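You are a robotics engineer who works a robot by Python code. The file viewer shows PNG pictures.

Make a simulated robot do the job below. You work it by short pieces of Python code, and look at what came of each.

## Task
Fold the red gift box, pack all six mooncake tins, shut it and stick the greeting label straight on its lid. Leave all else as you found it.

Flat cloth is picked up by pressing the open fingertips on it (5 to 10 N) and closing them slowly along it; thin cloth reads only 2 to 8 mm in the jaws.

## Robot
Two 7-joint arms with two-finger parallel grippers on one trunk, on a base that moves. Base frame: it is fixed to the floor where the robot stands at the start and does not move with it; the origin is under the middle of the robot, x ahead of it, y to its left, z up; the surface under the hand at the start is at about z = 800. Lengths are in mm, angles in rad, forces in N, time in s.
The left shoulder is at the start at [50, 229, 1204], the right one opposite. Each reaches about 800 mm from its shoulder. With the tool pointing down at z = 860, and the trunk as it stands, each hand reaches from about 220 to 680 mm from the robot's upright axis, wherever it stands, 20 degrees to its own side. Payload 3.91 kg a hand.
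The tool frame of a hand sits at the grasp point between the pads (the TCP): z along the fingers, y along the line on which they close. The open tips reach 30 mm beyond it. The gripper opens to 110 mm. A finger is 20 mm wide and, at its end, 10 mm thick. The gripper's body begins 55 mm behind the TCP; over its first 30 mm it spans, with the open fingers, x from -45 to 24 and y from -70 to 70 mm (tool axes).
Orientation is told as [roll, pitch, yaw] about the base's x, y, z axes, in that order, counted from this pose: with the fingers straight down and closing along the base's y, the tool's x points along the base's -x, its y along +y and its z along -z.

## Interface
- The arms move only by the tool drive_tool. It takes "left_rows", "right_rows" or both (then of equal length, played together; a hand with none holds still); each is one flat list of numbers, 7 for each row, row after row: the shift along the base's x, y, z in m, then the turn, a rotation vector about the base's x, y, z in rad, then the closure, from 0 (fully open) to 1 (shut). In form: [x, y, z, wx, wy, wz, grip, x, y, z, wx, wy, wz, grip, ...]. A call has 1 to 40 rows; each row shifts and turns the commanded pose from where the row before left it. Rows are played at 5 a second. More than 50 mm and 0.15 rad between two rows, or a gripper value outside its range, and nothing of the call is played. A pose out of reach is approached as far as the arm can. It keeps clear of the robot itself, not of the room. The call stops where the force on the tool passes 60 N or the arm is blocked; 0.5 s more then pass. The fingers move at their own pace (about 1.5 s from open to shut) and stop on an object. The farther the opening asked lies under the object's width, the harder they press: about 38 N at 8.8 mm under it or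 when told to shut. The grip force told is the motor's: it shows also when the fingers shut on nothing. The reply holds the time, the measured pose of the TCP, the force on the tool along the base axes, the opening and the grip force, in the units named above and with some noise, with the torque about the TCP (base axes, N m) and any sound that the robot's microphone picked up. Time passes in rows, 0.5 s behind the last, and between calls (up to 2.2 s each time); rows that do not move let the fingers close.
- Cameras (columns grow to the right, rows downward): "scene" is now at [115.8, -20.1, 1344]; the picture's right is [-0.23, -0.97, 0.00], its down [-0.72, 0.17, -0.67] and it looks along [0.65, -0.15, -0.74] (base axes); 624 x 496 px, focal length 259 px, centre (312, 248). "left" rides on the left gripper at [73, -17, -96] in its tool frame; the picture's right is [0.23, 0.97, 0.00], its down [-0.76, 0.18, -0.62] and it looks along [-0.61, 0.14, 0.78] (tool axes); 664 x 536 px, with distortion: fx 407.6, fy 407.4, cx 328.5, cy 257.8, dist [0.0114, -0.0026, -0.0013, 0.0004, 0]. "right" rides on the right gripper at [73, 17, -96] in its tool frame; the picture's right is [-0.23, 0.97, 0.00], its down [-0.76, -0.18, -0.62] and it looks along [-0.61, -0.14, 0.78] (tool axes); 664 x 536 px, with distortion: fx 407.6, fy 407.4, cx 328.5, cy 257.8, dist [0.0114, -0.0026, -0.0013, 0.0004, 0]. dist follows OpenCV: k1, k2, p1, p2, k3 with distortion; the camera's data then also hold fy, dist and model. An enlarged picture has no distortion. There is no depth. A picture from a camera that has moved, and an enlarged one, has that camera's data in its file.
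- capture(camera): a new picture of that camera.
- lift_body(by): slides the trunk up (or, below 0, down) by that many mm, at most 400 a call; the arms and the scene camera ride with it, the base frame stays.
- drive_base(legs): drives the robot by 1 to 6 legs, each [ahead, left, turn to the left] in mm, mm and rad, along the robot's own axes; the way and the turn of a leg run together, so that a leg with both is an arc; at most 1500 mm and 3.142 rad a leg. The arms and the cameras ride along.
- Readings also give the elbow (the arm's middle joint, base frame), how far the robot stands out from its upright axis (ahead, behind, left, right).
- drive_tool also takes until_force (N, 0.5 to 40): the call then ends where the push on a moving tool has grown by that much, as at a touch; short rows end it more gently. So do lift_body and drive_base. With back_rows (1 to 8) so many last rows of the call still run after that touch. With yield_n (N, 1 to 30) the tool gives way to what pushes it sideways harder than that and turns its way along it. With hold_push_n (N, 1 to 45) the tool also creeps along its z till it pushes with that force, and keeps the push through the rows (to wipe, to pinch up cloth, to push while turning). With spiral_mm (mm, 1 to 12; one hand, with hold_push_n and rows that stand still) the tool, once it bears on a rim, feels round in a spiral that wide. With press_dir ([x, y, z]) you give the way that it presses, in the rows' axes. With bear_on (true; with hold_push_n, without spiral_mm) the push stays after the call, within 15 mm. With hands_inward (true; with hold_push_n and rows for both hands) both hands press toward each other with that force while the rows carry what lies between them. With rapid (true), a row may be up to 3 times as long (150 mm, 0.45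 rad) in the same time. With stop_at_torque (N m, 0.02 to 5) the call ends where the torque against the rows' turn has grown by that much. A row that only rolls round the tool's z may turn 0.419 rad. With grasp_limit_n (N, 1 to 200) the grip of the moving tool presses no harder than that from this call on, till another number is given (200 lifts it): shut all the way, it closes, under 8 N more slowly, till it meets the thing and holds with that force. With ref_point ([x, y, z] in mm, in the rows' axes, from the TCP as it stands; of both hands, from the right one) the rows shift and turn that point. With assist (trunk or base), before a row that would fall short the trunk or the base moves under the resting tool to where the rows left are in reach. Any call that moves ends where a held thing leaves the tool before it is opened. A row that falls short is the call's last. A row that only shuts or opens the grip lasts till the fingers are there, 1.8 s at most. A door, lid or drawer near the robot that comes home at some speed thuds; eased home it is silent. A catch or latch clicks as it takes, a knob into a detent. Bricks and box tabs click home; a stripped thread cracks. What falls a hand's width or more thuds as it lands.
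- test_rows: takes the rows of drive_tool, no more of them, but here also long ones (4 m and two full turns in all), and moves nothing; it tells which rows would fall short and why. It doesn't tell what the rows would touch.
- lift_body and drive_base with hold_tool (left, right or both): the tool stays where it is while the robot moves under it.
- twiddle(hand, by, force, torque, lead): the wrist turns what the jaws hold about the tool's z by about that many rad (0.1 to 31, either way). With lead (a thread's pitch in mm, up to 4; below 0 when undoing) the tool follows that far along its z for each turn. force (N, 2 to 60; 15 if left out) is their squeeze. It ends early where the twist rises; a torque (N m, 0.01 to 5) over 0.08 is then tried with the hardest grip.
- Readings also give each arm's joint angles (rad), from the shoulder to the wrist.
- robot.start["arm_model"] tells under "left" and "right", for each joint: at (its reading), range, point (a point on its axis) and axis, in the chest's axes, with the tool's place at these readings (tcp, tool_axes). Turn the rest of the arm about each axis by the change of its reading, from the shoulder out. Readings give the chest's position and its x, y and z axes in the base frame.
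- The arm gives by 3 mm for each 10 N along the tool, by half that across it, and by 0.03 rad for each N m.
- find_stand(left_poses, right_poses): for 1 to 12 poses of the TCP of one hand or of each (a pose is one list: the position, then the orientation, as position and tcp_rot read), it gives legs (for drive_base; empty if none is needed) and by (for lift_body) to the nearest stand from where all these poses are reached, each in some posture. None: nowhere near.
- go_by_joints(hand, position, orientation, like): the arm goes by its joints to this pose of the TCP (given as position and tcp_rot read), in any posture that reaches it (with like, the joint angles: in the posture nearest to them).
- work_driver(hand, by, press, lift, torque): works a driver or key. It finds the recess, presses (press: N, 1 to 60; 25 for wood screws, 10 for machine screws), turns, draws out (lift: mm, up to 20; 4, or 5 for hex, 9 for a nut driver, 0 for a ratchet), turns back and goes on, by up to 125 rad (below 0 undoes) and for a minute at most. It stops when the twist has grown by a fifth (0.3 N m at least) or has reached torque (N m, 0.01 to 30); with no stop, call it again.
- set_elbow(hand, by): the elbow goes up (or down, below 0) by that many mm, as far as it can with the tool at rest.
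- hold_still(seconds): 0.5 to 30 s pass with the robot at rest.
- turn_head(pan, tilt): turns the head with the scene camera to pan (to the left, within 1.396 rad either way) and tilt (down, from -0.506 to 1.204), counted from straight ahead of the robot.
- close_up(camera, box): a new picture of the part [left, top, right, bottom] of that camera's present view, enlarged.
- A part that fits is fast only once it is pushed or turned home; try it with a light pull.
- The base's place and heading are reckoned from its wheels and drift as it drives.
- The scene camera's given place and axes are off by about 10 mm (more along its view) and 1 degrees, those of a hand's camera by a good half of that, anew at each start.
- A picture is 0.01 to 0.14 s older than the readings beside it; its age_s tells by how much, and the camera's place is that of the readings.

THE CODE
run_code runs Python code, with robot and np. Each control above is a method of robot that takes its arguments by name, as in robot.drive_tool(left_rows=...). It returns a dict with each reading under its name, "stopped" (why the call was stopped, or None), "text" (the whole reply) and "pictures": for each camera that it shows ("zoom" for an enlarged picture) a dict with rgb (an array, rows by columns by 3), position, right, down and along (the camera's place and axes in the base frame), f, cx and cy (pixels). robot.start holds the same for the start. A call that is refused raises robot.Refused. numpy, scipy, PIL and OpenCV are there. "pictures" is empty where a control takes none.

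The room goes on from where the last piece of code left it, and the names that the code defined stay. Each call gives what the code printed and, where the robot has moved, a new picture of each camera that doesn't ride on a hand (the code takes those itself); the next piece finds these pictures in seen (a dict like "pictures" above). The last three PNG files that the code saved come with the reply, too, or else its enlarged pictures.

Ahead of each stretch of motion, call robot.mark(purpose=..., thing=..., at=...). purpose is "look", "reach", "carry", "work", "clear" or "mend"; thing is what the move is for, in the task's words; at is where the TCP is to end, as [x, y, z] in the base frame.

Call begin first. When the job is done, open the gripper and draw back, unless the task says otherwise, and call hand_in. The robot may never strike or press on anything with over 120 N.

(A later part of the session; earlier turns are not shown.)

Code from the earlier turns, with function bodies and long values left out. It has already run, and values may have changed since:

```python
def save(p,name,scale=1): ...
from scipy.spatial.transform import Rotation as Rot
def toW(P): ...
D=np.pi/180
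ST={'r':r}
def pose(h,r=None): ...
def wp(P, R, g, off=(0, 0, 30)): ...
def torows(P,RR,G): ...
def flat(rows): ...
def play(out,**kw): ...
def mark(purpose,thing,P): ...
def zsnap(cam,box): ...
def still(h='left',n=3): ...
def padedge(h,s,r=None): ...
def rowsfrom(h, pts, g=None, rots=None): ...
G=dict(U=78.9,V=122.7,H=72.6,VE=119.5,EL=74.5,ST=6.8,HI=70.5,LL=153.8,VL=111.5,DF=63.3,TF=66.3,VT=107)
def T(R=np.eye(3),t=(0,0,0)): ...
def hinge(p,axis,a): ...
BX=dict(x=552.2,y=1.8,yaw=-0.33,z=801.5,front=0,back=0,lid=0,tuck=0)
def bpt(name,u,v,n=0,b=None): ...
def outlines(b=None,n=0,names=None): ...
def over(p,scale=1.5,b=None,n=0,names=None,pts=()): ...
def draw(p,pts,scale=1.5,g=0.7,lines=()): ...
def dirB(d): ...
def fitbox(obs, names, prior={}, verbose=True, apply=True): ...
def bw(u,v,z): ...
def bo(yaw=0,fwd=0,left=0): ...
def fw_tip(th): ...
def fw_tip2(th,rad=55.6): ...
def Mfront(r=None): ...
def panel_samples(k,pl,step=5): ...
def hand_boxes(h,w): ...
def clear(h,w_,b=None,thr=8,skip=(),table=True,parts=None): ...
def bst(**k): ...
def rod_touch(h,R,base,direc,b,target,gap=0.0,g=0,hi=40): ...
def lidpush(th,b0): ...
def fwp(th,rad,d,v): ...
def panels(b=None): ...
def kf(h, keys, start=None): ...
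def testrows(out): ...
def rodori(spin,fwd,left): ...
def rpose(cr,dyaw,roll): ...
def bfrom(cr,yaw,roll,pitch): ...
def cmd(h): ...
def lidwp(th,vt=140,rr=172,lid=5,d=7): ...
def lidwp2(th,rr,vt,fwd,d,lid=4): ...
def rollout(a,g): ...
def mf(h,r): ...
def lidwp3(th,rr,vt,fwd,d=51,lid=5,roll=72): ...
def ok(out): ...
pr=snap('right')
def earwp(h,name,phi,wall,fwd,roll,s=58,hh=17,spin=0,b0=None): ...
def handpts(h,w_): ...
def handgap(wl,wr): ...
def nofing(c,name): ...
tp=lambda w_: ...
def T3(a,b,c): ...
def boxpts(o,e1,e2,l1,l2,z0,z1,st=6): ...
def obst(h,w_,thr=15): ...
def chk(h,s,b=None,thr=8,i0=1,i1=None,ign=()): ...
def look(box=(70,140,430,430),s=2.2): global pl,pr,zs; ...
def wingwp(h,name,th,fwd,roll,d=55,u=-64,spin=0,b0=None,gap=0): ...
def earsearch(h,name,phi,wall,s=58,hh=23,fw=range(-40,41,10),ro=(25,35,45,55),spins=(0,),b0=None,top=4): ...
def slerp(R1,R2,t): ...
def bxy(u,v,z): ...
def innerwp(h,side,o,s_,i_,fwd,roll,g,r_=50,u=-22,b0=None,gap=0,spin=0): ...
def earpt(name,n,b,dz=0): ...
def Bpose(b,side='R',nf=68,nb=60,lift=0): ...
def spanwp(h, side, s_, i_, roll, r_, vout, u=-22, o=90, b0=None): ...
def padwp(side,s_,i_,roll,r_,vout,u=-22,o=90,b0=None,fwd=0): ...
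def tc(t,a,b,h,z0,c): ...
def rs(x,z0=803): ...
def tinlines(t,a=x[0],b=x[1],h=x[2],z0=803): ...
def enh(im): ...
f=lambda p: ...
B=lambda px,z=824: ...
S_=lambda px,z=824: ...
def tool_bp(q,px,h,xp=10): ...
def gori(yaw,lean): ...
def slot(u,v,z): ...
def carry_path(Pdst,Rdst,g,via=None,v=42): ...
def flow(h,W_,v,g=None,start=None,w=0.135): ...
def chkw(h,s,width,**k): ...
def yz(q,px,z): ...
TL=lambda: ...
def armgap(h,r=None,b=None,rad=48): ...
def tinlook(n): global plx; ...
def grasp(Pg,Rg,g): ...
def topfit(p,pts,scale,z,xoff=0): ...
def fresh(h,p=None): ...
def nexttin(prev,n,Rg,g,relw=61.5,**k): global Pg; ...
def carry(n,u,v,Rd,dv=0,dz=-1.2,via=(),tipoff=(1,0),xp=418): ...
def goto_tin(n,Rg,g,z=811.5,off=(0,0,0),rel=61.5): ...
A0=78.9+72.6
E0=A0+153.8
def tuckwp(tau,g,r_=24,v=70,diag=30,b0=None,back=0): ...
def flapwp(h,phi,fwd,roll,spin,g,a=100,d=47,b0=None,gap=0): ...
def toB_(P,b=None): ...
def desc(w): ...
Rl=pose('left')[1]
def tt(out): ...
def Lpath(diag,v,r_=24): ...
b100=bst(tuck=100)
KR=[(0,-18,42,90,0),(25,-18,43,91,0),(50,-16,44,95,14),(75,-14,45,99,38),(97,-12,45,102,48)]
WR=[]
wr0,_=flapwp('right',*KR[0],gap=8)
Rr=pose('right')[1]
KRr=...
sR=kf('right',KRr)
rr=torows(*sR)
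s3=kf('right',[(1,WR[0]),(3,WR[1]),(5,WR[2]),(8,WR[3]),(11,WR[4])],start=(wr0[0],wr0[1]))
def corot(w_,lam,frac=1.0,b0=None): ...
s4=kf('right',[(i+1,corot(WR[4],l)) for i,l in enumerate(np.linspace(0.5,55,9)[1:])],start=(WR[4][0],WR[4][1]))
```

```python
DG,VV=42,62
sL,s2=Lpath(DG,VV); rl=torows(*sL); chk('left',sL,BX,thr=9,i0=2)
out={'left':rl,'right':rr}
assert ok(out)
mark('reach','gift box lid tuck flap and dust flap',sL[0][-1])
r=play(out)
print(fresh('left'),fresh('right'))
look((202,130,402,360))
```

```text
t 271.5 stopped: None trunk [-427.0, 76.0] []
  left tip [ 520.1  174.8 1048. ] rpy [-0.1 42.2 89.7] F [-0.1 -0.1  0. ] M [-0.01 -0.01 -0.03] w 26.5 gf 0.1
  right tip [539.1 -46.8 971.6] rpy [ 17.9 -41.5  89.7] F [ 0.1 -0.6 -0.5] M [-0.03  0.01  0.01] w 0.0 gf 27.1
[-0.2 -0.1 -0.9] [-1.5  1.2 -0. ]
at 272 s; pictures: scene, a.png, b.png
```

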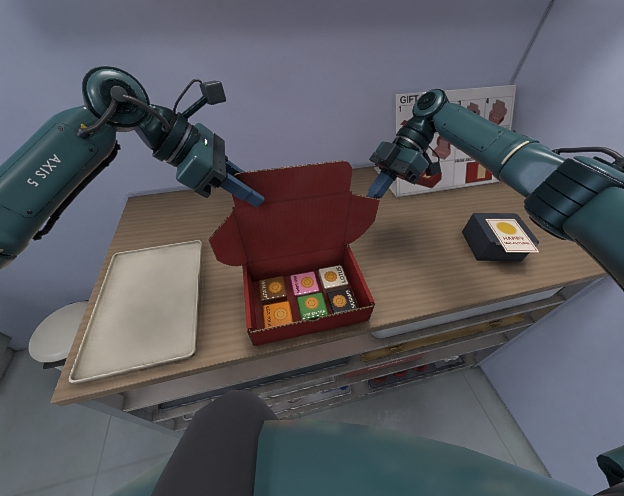

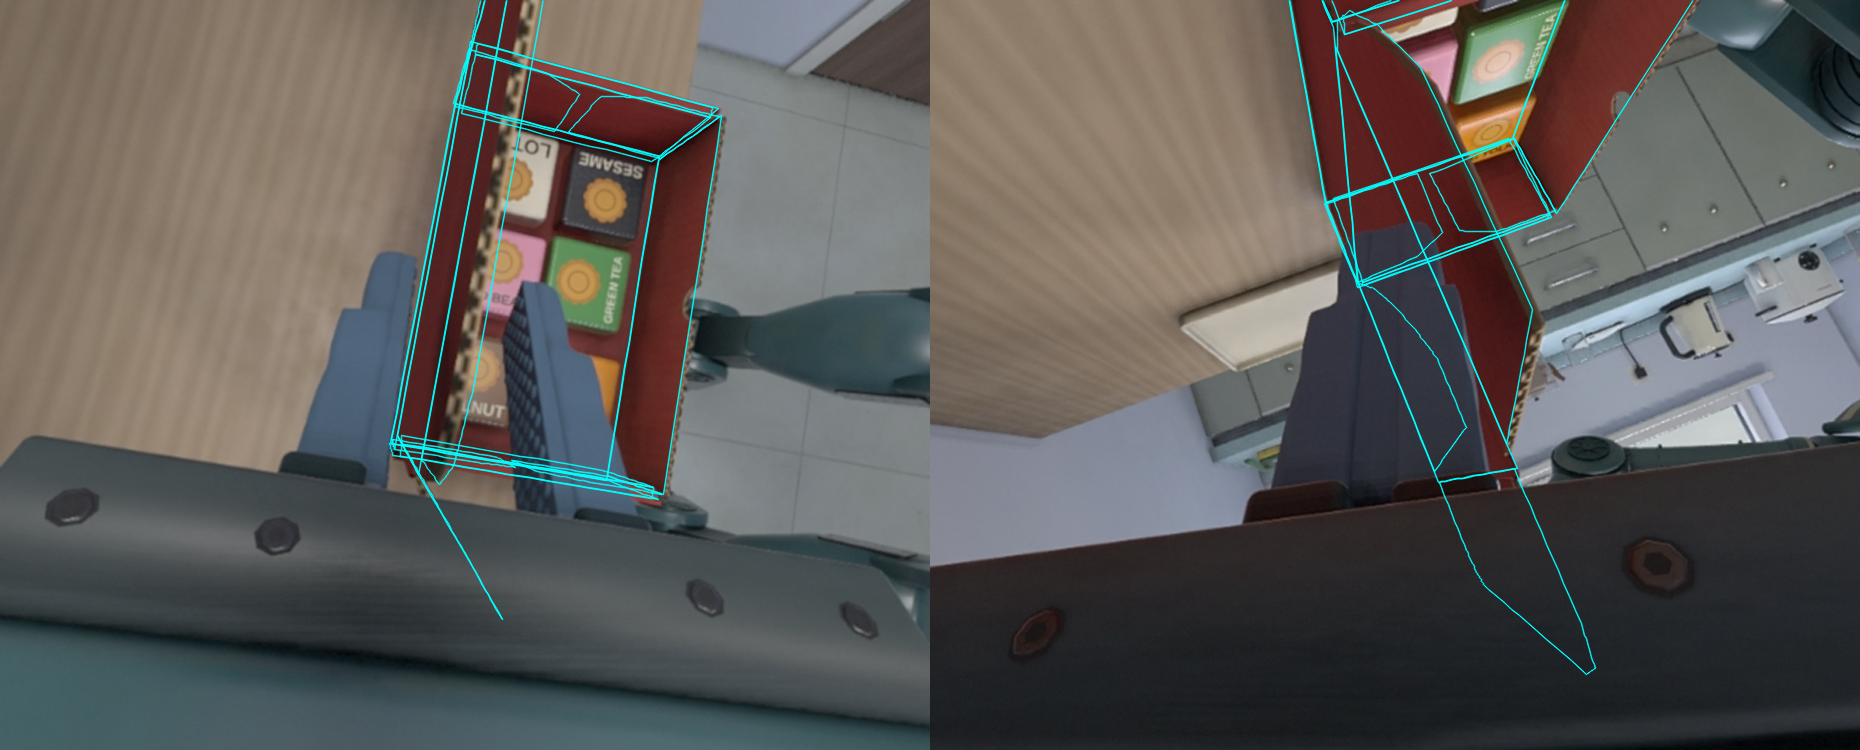

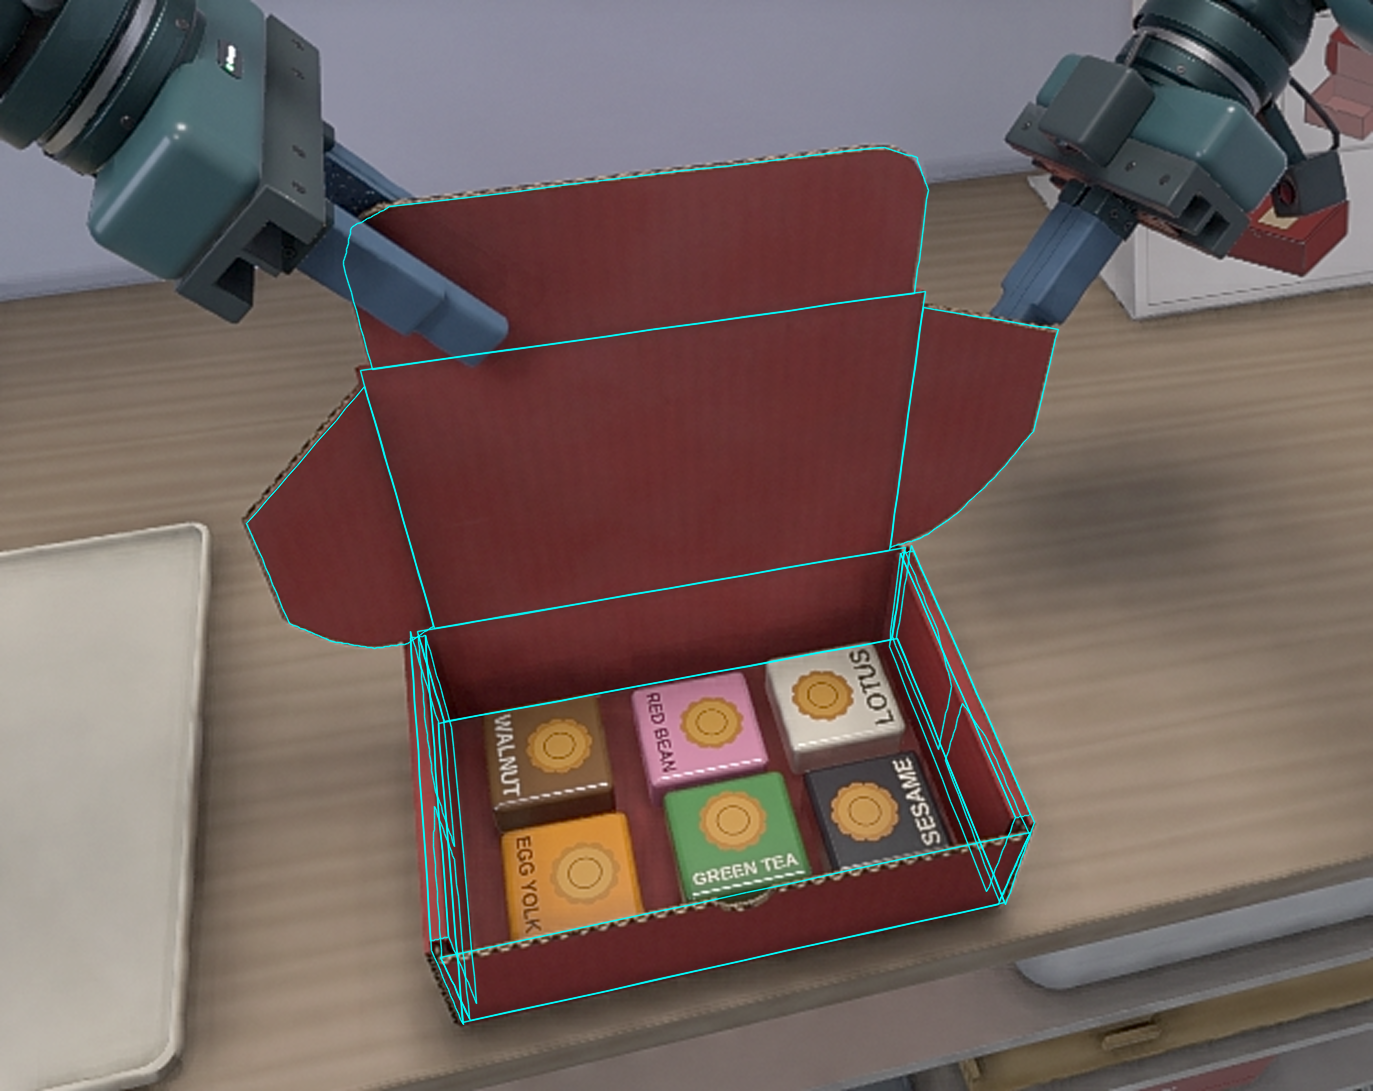

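```python
BX['lid']=0.0
w0,_=tuckwp(0,0,v=VV,diag=DG)
keys=[(2,(w0[0],w0[1],0)),(4,(w0[0],w0[1],0))]+[(5+i,tuckwp(t,0,v=VV,diag=DG)[0]) for i,t in enumerate([4,10,17,24,31,38,45,52,59,66,73,80,87,93,97,100])]
s=kf('left',keys); out={'left':torows(*s)}
assert ok(out)
mark('work','gift box tuck flap',s[0][-1])
r=play(out); print(fresh('left'))
BX['tuck']=100
look((202,130,402,360))
```

```text
t 275.9 stopped: None trunk [-427.0, 76.0] []
  left tip [ 500.1  174.7 1023.5] rpy [-96.7  -6.3  47.9] F [ 0.4 -1.4 -0.6] M [-0.06  0.24  0.12] w 2.4 gf 38.4
  right tip [539.4 -46.7 972. ] rpy [ 17.6 -41.6  89.7] F [-0.1 -0.7  0.7] M [-0.01 -0.    0.02] w 0.0 gf 26.6
[ 0.  -1.6  2.2]
at 276 s; pictures: scene, a.png, b.png
```

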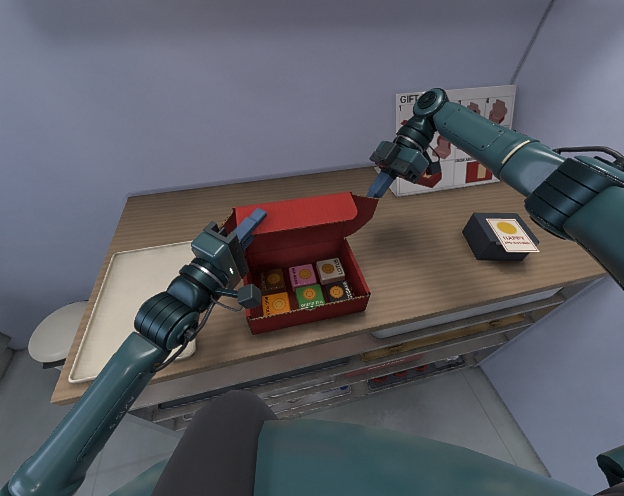

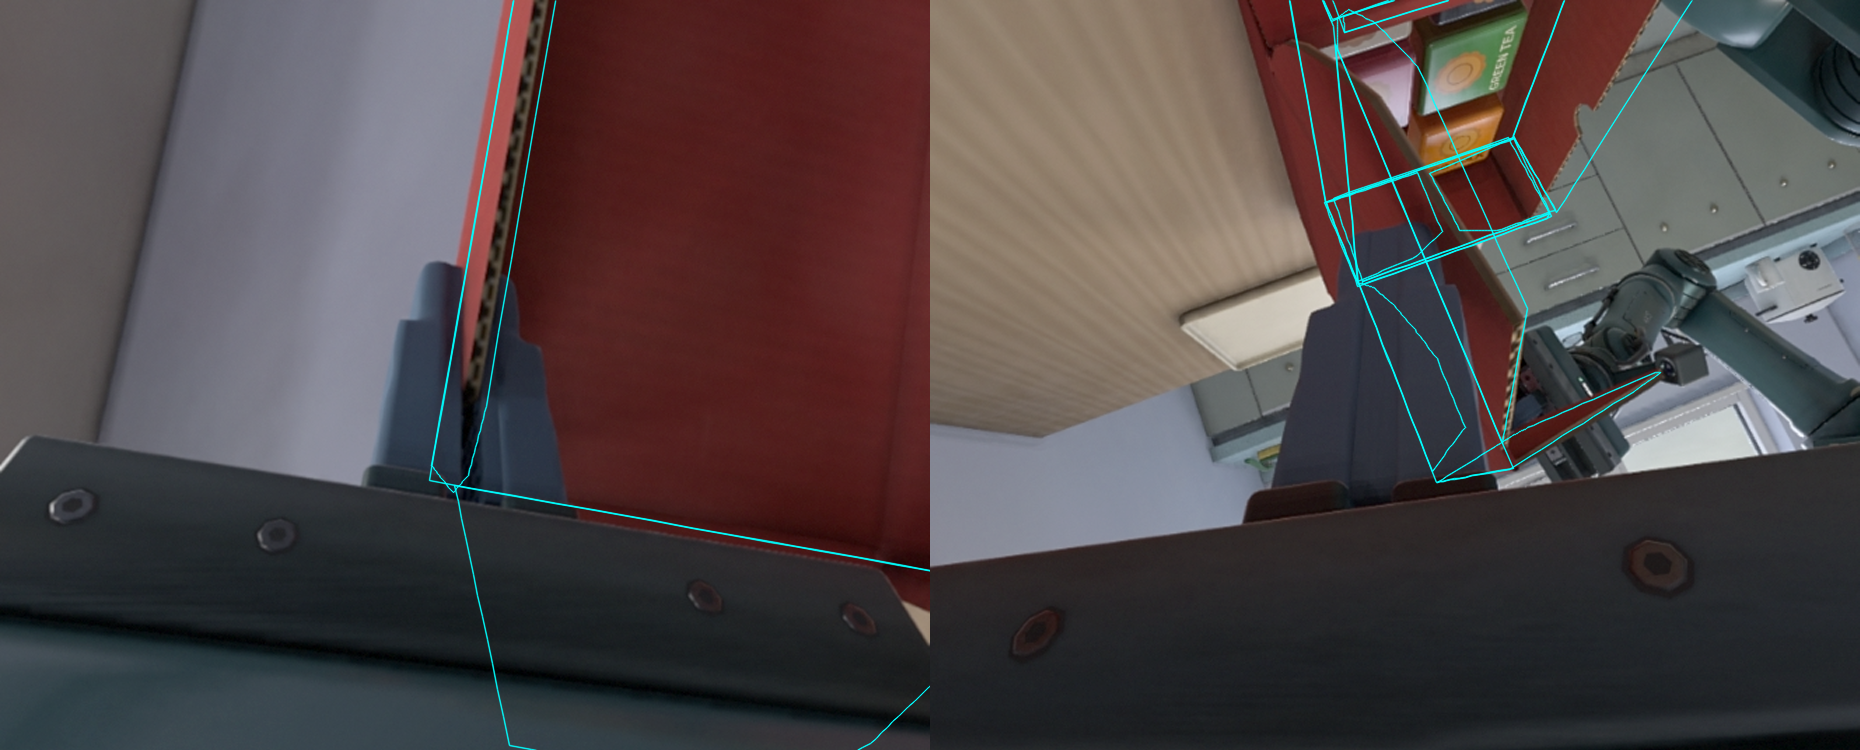

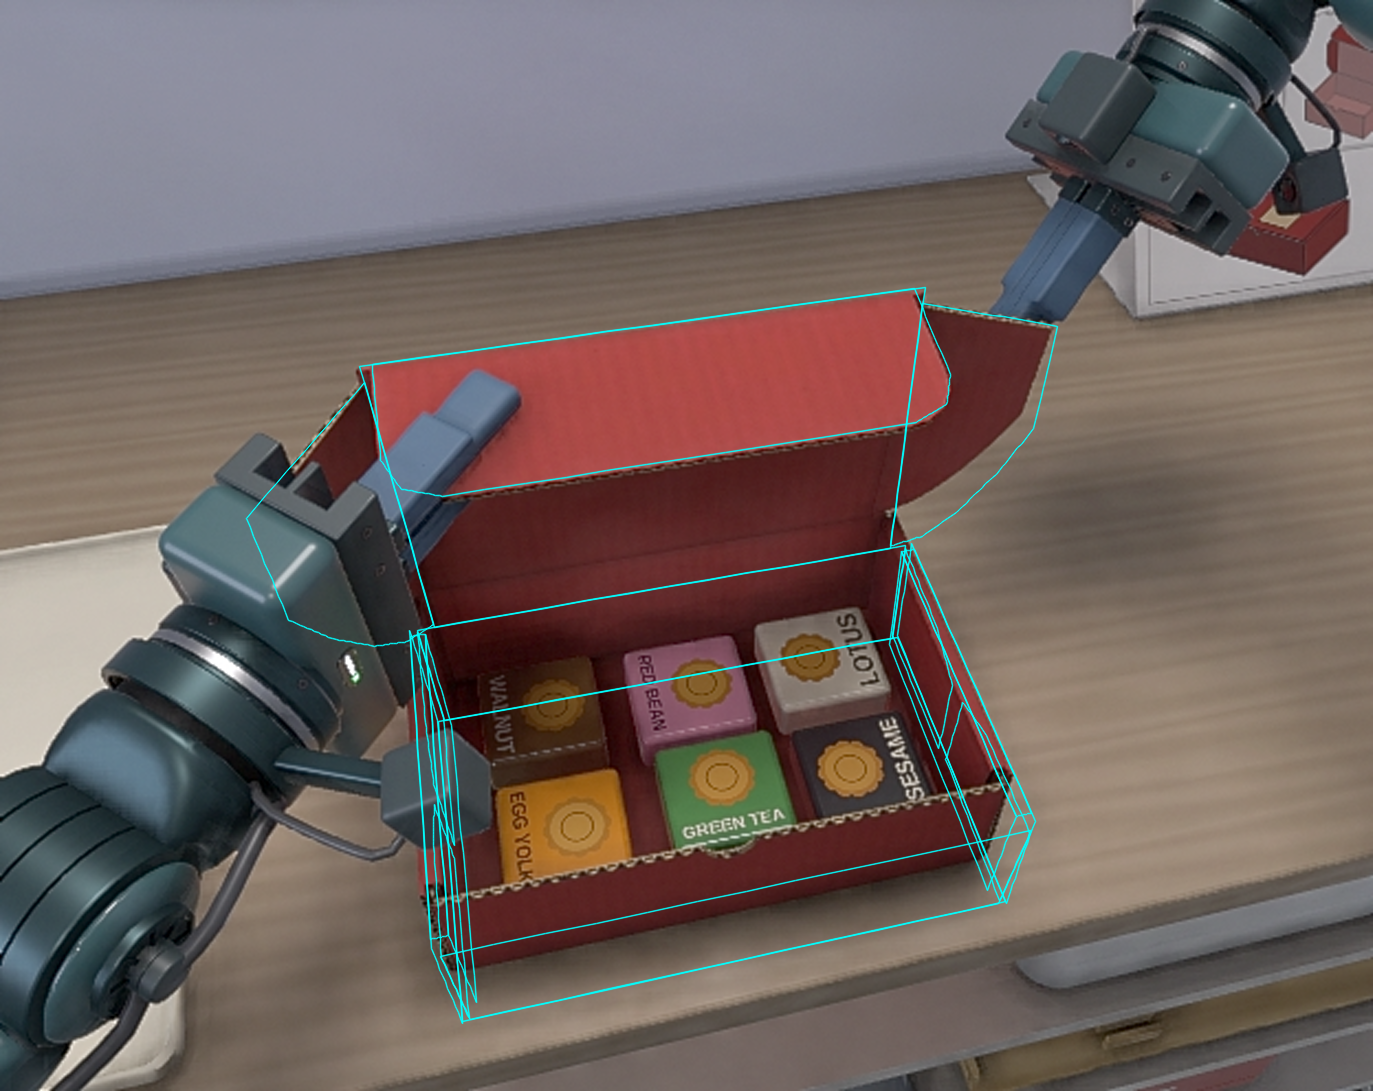

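```python
BX.update(x=BX['x']+23,lid=8.8,tuck=91)
zs=zsnap('scene',[215,180,395,345]); save(over(zs,2.4),'b.png'); save(over(pr,2),'a.png')
```

```text
at 276 s; pictures: b.png, a.png
```

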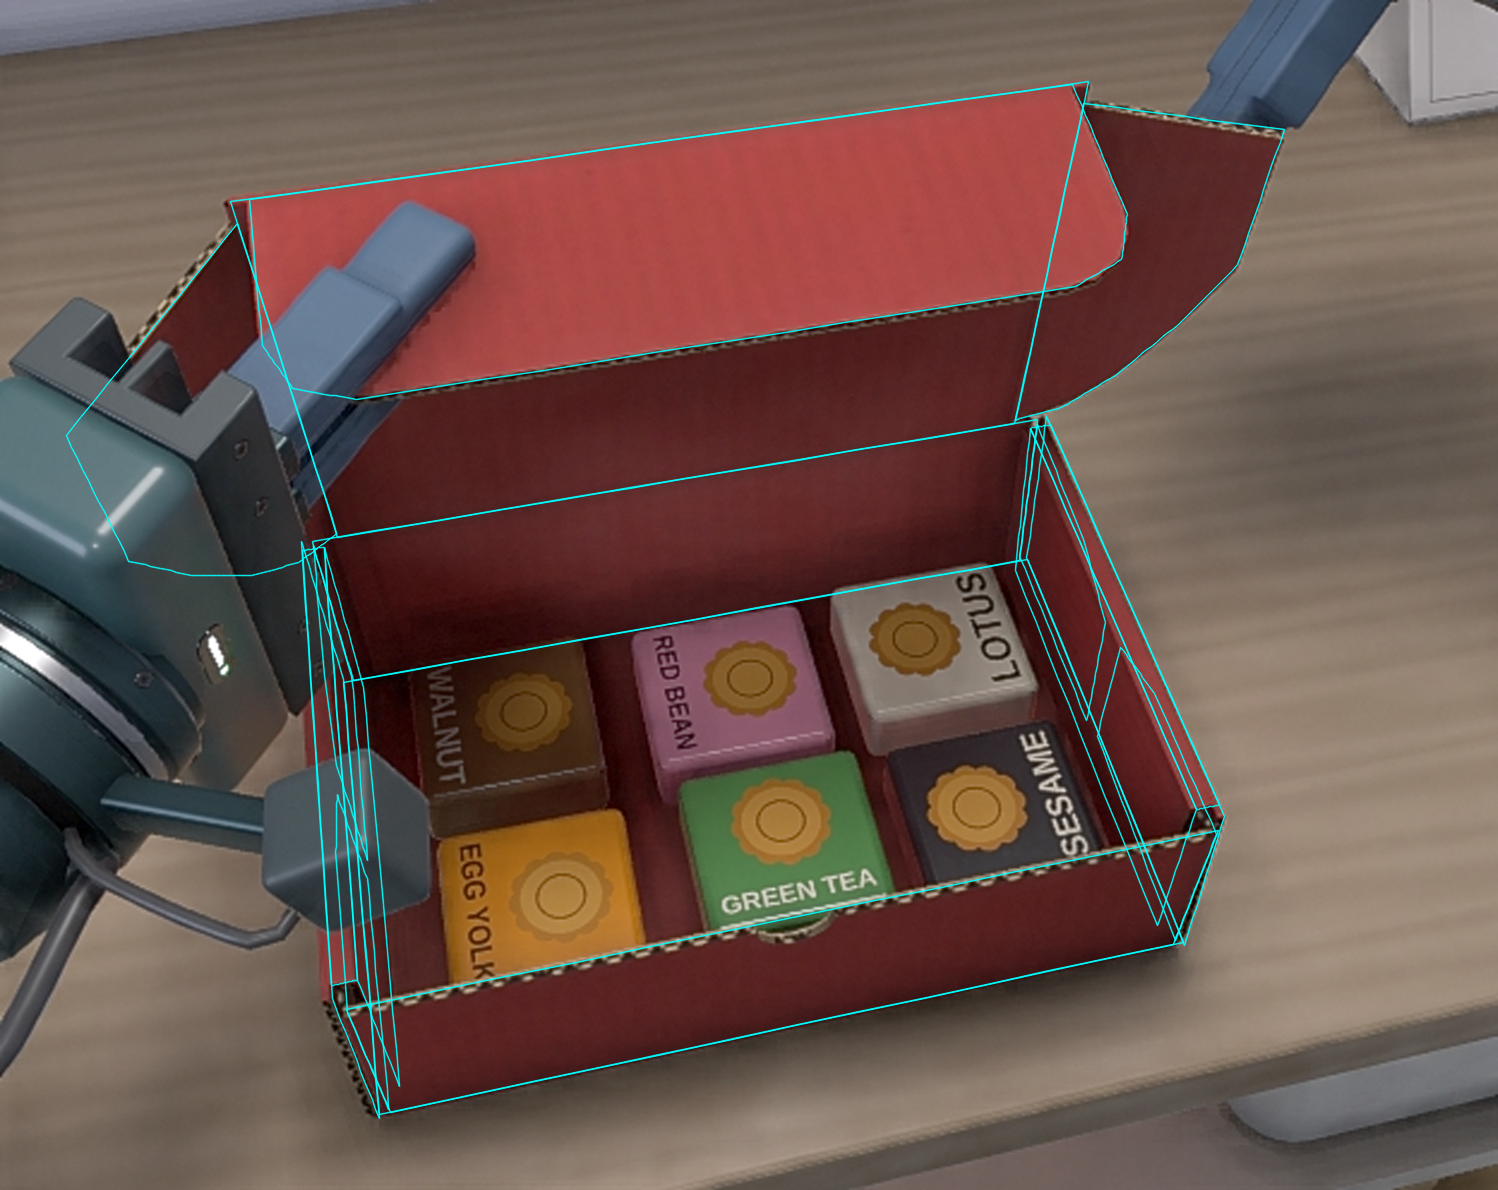

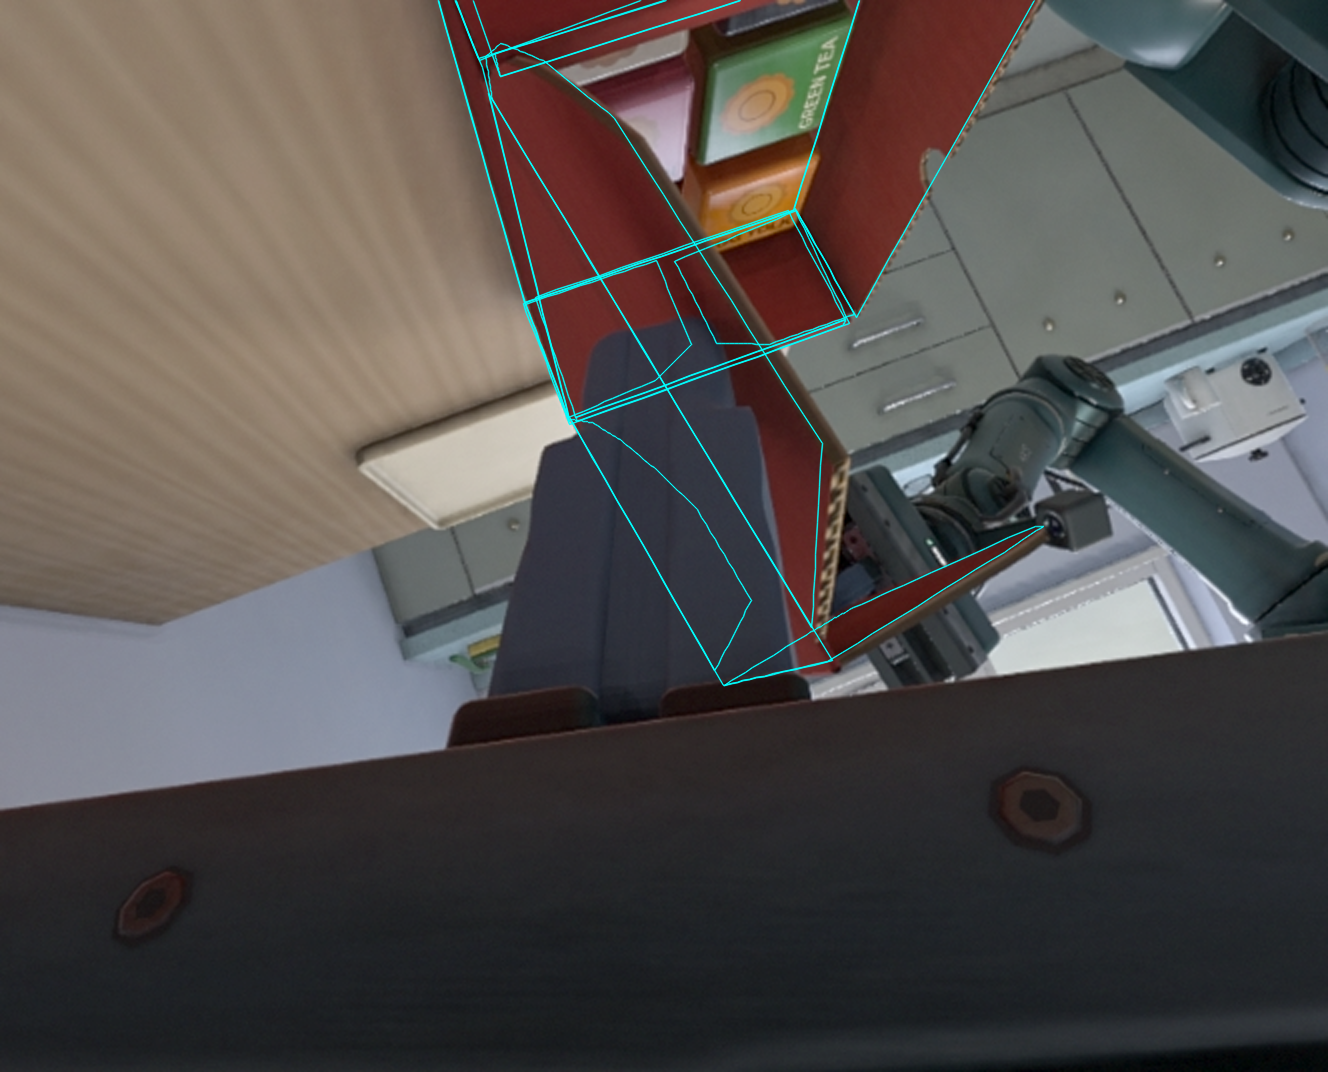

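```python
BX.update(lid=9.1,dR=2.5,tuck=90.5)
def rel(h,name,b=None):
    M=panels(b)[name][0]; P,R_=pose(h); return M[:3,:3].T@(P-M[:3,3]),M[:3,:3].T@R_
def absw(rl_,name,b,g):
    M=panels(b)[name][0]; return (M[:3,:3]@rl_[0]+M[:3,3],M[:3,:3]@rl_[1],g)
RLt=rel('left','tuck'); print(np.round(RLt[0]+30*RLt[1][:,2]-[E0,0,0],1),np.round(RLt[1],2))
b3=bst(lid=3,tuck=100)
wl=absw(RLt,'tuck',b3,0); wl=(wl[0]-[0,0,0.8],wl[1],0); print(desc(wl),clear('left',wl,b3,thr=12,skip=('tuck',)))
KR=[(14,-17,42,90,0),(30,-16,43,91,4),(50,-14,44,95,18),(75,-12,45,99,40),(97,-9,45,102,48)]
WR=[]
for k in KR:
    w_,b=flapwp('right',*k,b0=b3); WR.append(w_); print(k,desc(w_),clear('right',w_,b,thr=6))
s3=kf('right',[(3,WR[0]),(5,WR[1]),(8,WR[2]),(12,WR[3]),(16,WR[4])])
sl=kf('left',[(3,wl),(16,wl)])
out={'left':torows(*sl),'right':torows(*s3)}; print(tt(out))
# intermediate check: flap angle at each row
for i in range(3,17):
    w_=(s3[0][i],s3[1][i],s3[2][i])
    for ph in np.arange(110,-5,-1.):
        b=dict(b3,dR=ph); c=[x for x in clear('right',w_,b,thr=0.1,table=False) if x[1]=='dR' and x[0][-1]=='+']
        if c: break
    print(i,ph,round(w_[2]),clear('right',w_,b,thr=2.5))
```

```text
[21.5 60.8 -2.9] [[ 0.67 -0.   -0.74]
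 [-0.74  0.   -0.67]
 [ 0.    1.    0.  ]]
tip [ 516.  173. 1025.] z [ 0.72 -0.68  0.16] y [ 0.22  0.   -0.98] g 0 wrist [358. 322. 990.] [('sidebox', 'dL', 10.7)]
(14, -17, 42, 90, 0) tip [538. -46. 973.] z [-0.29  0.64 -0.71] y [-0.96 -0.19  0.22] g 0 wrist [ 602. -187. 1129.] [('tip+', 'dR', 0.1)]
(30, -16, 43, 91, 4) tip [528. -42. 972.] z [-0.27  0.66 -0.7 ] y [-0.96 -0.19  0.19] g 4 wrist [ 588. -187. 1127.] [('tip+', 'dR', 0.1)]
(50, -14, 44, 95, 18) tip [522. -33. 971.] z [-0.24  0.68 -0.7 ] y [-0.97 -0.22  0.11] g 18 wrist [ 573. -181. 1125.] [('tip+', 'dR', 0.0)]
(75, -12, 45, 99, 40) tip [520. -13. 971.] z [-0.2   0.69 -0.69] y [-0.97 -0.25  0.03] g 40 wrist [ 564. -165. 1123.] [('tip-', 'lid', 0.6), ('tip+', 'dR', 0.0), ('tip-', 'dR', 0.2)]
(97, -9, 45, 102, 48) tip [519.   6. 973.] z [-0.15  0.7  -0.7 ] y [-0.97 -0.25 -0.04] g 48 wrist [ 553. -148. 1127.] [('tip-', 'lid', 1.6), ('fin-', 'lid', 5.5), ('tip+', 'dR', 0.1), ('tip-', 'dR', 5.4), ('fin-', 'dR', 5.5)]
every row is in reach
3 14.0 0 [('tip+', 'dR', 0.1)]
4 21.0 2 [('tip+', 'dR', -0.3)]
5 30.0 4 [('tip+', 'dR', 0.1)]
6 36.0 9 [('tip+', 'dR', -0.0)]
7 43.0 13 [('tip+', 'dR', -0.0)]
8 50.0 18 [('tip+', 'dR', 0.0)]
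9 56.0 24 [('tip+', 'dR', -0.1)]
10 62.0 29 [('tip+', 'dR', -0.3)]
11 68.0 34 [('tip+', 'dR', -0.5)]
12 75.0 40 [('tip-', 'lid', 0.6), ('tip+', 'dR', 0.0), ('tip-', 'dR', 0.2)]
13 81.0 42 [('tip-', 'lid', -0.7), ('tip+', 'dR', -0.0), ('tip-', 'dR', -0.8)]
14 87.0 44 [('tip-', 'lid', 0.1), ('tip+', 'dR', -0.1), ('tip-', 'dR', 1.1)]
15 93.0 46 [('tip-', 'lid', 0.8), ('tip+', 'dR', -0.1)]
16 97.0 48 [('tip-', 'lid', 1.6), ('tip+', 'dR', 0.1)]
at 276 s; pictures: scene
```

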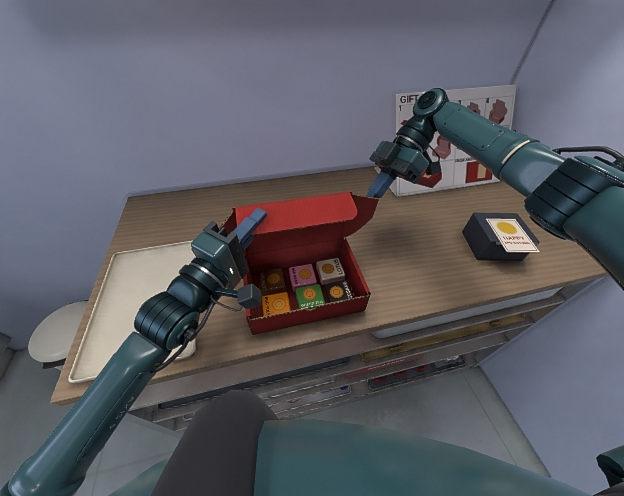

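```python
KR=[(14,-17,42,90,0),(30,-16,43,91,10),(50,-14,44,95,28),(75,-12,45,99,48),(98,-9,45,102,52)]
WR=[flapwp('right',*k,b0=b3)[0] for k in KR]
s3=kf('right',[(3,WR[0]),(5,WR[1]),(8,WR[2]),(12,WR[3]),(16,WR[4])])
sl=kf('left',[(3,wl),(16,wl)])
out={'left':torows(*sl),'right':torows(*s3)}; assert ok(out)
mark('work','gift box right dust flap',s3[0][-1])
r=play(out); print(fresh('left'),fresh('right'))
BX.update(lid=3,tuck=100,dR=98)
look((215,165,395,345),2.4)
```

```text
t 279.5 stopped: None trunk [-427.0, 76.0] []
  left tip [ 516.5  176.2 1024.6] rpy [-99.2  -8.5  47.9] F [-0.4  3.4 -1.1] M [ 0.02  0.27 -0.17] w 2.4 gf 37.6
  right tip [519.7   7.2 972.8] rpy [ -2.7 -45.8 106.6] F [ 0.2 -1.7  0.2] M [-0.06 -0.02  0.12] w 51.6 gf 0.4
[-0.6 -0.6 -0.6] [0.7 1.5 0.9]
at 280 s; pictures: scene, a.png, b.png
```

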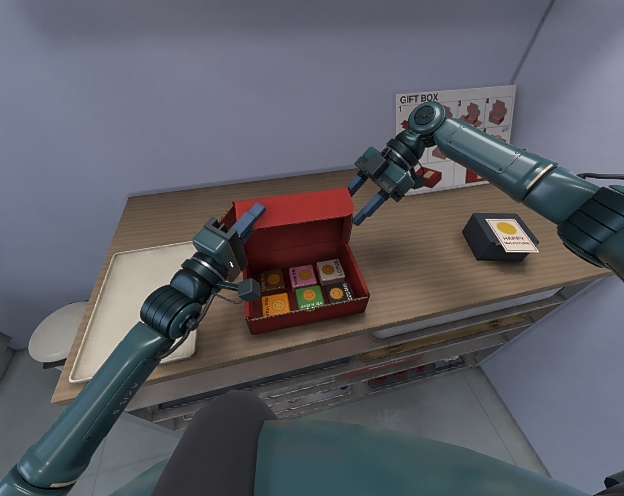

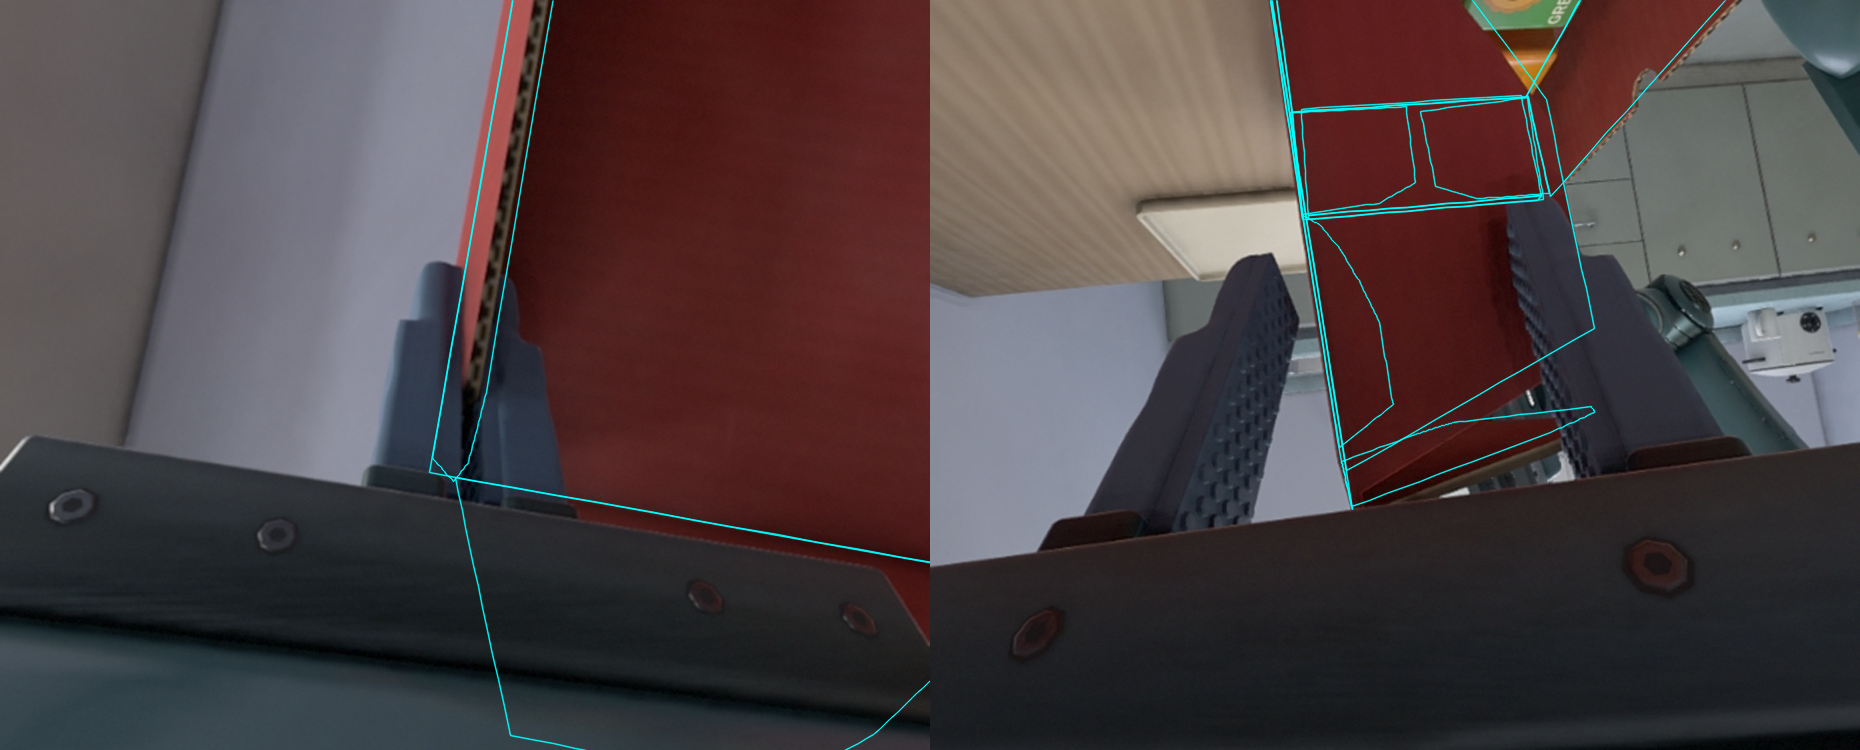

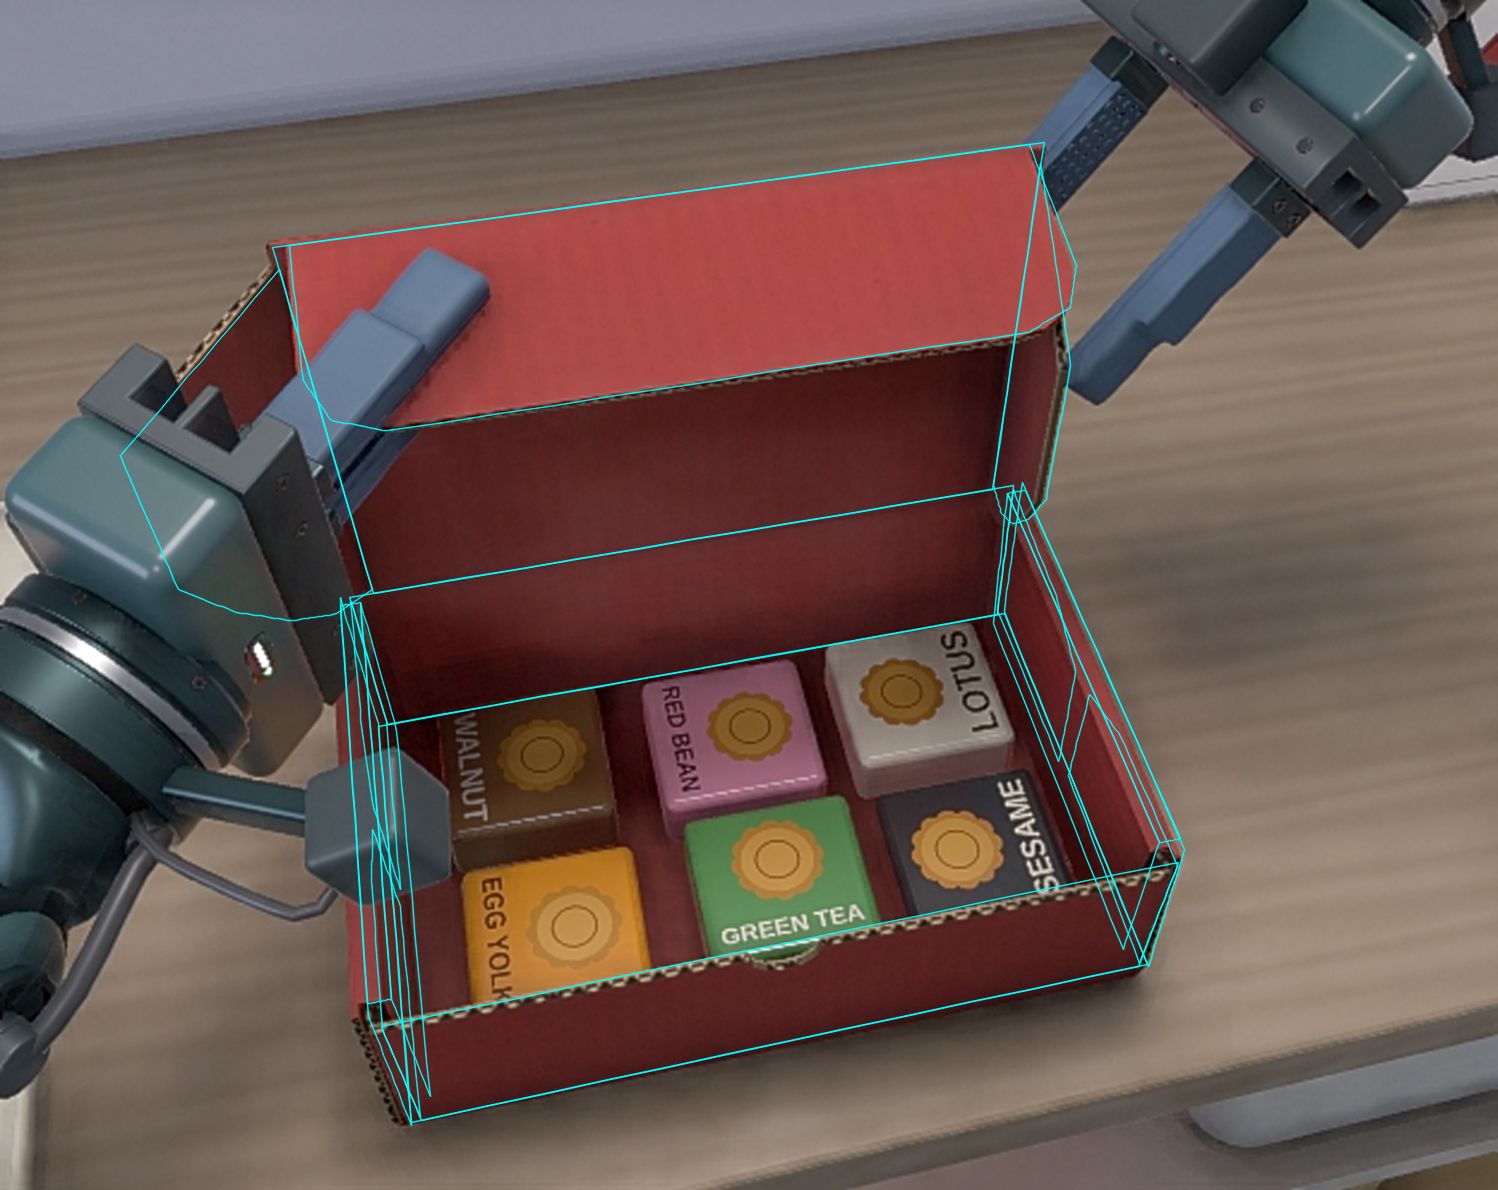

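```python
U,H,VE=G['U'],G['H'],G['VE']
fitbox([(zs,2.4,'front',-U-H,-VE,0,1172,872),(zs,2.4,'front',-U-H,VE,0,372,1030),(zs,2.4,'base',-U,-122.7,0,1140,973),(zs,2.4,'base',-U,122.7,0,403,1125),(zs,2.4,'lid',E0,-111.5,0,1042,148),(zs,2.4,'lid',E0,111.5,0,269,246)],['x','y','yaw','lid'])
RLt=rel('left','tuck'); print(np.round(RLt[0]+30*RLt[1][:,2]-[E0,0,0],1))
def tk(tau,back,g):
    w_=absw(RLt,'tuck',bst(tuck=tau),g); return (w_[0]-back*w_[1][:,2],w_[1],g)
bq=bst(tuck=50)
KLf=[(42,-15,43,87,22),(55,-14,44,85,34),(75,-12,45,81,50),(98,-9,45,78,54)]
WL=[flapwp('left',*k,b0=bq)[0] for k in KLf]
wpre=flapwp('left',40,-15,43,87,20,b0=bq,gap=9)[0]
for k,w_ in zip(KLf,WL): print(k,desc(w_),clear('left',w_,dict(bq,dL=k[0]),thr=6))
R60=tk(60,0,0)[1]
keys=[(2,tk(90,4,18)),(4,tk(76,30,22)),(6,tk(62,66,22)),(9,wp((510,275,1056),slerp(R60,wpre[1],0.42),20)),(12,wp((532,288,1005),slerp(R60,wpre[1],0.85),20)),(14,wpre)]
sA=kf('left',keys); chk('left',sA,bq,thr=8,i0=5)
sB=kf('left',[(2,WL[0]),(4,WL[1]),(7,WL[2]),(11,WL[3])],start=(wpre[0],wpre[1]))
s4=kf('left',[(i+1,corot(WL[3],l)) for i,l in enumerate(np.linspace(3,55,9)[1:])],start=(WL[3][0],WL[3][1]))
print(desc(wpre)); testrows({'left':torows(*sA)+torows(*sB)+torows(*s4)})
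```

```text
{'x': 463.11, 'y': 114.54, 'yaw': -1.11, 'lid': 2.74} resid mm [ 0.4 -0.1 -0.4 -0.3  0.7  0.1 -0.4 -0.1  0.  -0.4 -0.3  0.4]
[22.2 62.  -1. ]
(42, -15, 43, 87, 22) tip [532. 262. 971.] z [-0.27 -0.65 -0.71] y [-0.96  0.23  0.15] g 22 wrist [ 591.  405. 1126.] [('tip+', 'dL', 0.0)]
(55, -14, 44, 85, 34) tip [529. 253. 970.] z [-0.25 -0.67 -0.7 ] y [-0.96  0.25  0.11] g 34 wrist [ 585.  400. 1124.] [('tip+', 'dL', 0.0)]
(75, -12, 45, 81, 50) tip [527. 237. 971.] z [-0.22 -0.69 -0.69] y [-0.96  0.27  0.03] g 50 wrist [ 575.  388. 1123.] [('tip+', 'dL', 0.0)]
(98, -9, 45, 78, 54) tip [524. 219. 973.] z [-0.17 -0.7  -0.7 ] y [-0.96  0.27 -0.04] g 54 wrist [ 561.  372. 1127.] [('tip+', 'dL', 0.1)]
   left 5 [('tip-', 'tuck', -3.1)]
tip [540. 269. 971.] z [-0.27 -0.65 -0.71] y [-0.96  0.23  0.15] g 20 wrist [ 599.  413. 1126.]
left 33 rows; max step 29.0 0.189
every row is in reach
at 280 s; pictures: scene
```

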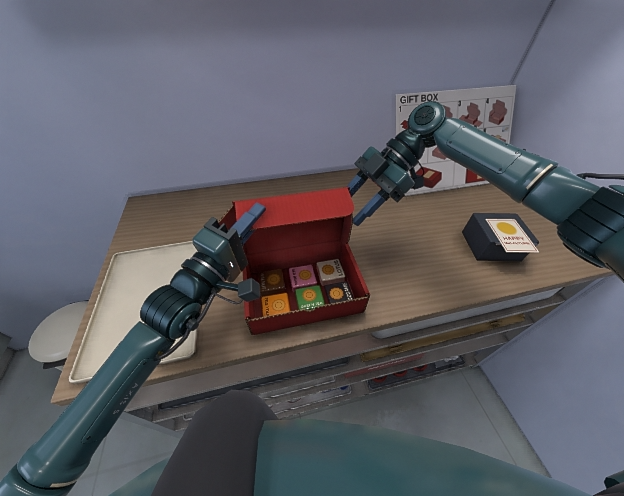

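```python
wpre=flapwp('left',40,-15,43,87,20,b0=bq,gap=11)[0]
keys=[(2,tk(90,4,18)),(4,tk(76,30,22)),(6,tk(62,66,22)),(10,wp((512,277,1056),slerp(R60,wpre[1],0.46),20)),(14,wp((538,288,1000),slerp(R60,wpre[1],0.9),20)),(16,wpre)]
sA=kf('left',keys); chk('left',sA,bq,thr=8,i0=6)
out={'left':torows(*sA)}; testrows(out); assert ok(out)
mark('reach','gift box left dust flap',sA[0][-1])
r=play(out); print(fresh('left'),fresh('right'))
BX.update(tuck=50)
look((205,150,395,345),2.4)
```

```text
left 16 rows; max step 22.2 0.154
every row is in reach
Traceback (most recent call last):
  File "code167", line 6, in <module>
    r=play(out); print(fresh('left'),fresh('right'))
  File "code9", line 70, in play
    r=upd(robot.drive_tool(**{h+'_rows':flat(x[i:i+40]) for h,x in out.items()},**kw)); LOG.append(r)
          ~~~~~~~~~~~~~~~~^^^^^^^^^^^^^^^^^^^^^^^^^^^^^^^^^^^^^^^^^^^^^^^^^^^^^^^^^^^
Refused: row 7 steps farther than a row can; nothing moved
at 280 s; pictures: scene
```

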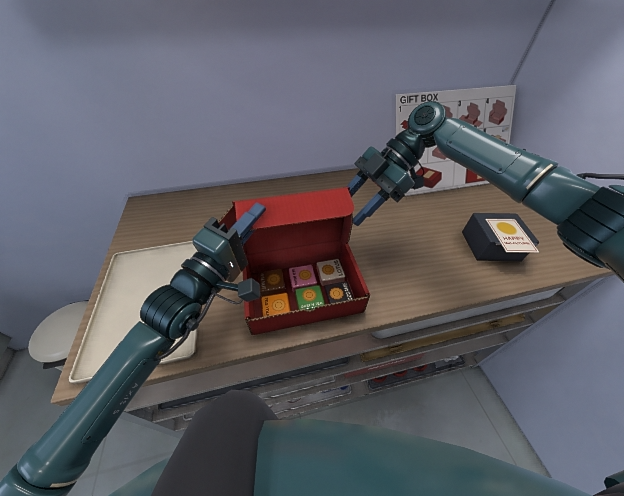

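```python
R62=tk(62,0,0)[1]
keys=[(2,tk(90,4,18)),(4,tk(76,30,22)),(6,tk(62,66,22)),(10,wp((512,277,1056),slerp(R62,wpre[1],0.42),20)),(14,wp((538,288,1000),slerp(R62,wpre[1],0.84),20)),(16,wpre)]
sA=kf('left',keys); chk('left',sA,bq,thr=8,i0=6)
out={'left':torows(*sA)}; testrows(out); assert ok(out)
mark('reach','gift box left dust flap',sA[0][-1])
r=play(out); print(fresh('left'),fresh('right'))
BX.update(tuck=50)
look((205,150,395,345),2.4)
```

```text
left 16 rows; max step 22.2 0.136
every row is in reach
t 283.2 stopped: None trunk [-427.0, 76.0] []
  left tip [541.1 268.6 971.6] rpy [11.8 43.3 84.6] F [-0.4  0.1  0.2] M [ 0.   -0.01  0.01] w 20.5 gf 0.0
  right tip [519.9   6.9 972.3] rpy [ -2.5 -45.8 106.4] F [-0.1 -1.4 -0.8] M [-0.03 -0.02  0.02] w 51.1 gf 0.2
[0.8 0.3 0.2] [ 1.   1.5 -0.2]
at 283 s; pictures: scene, a.png, b.png
```

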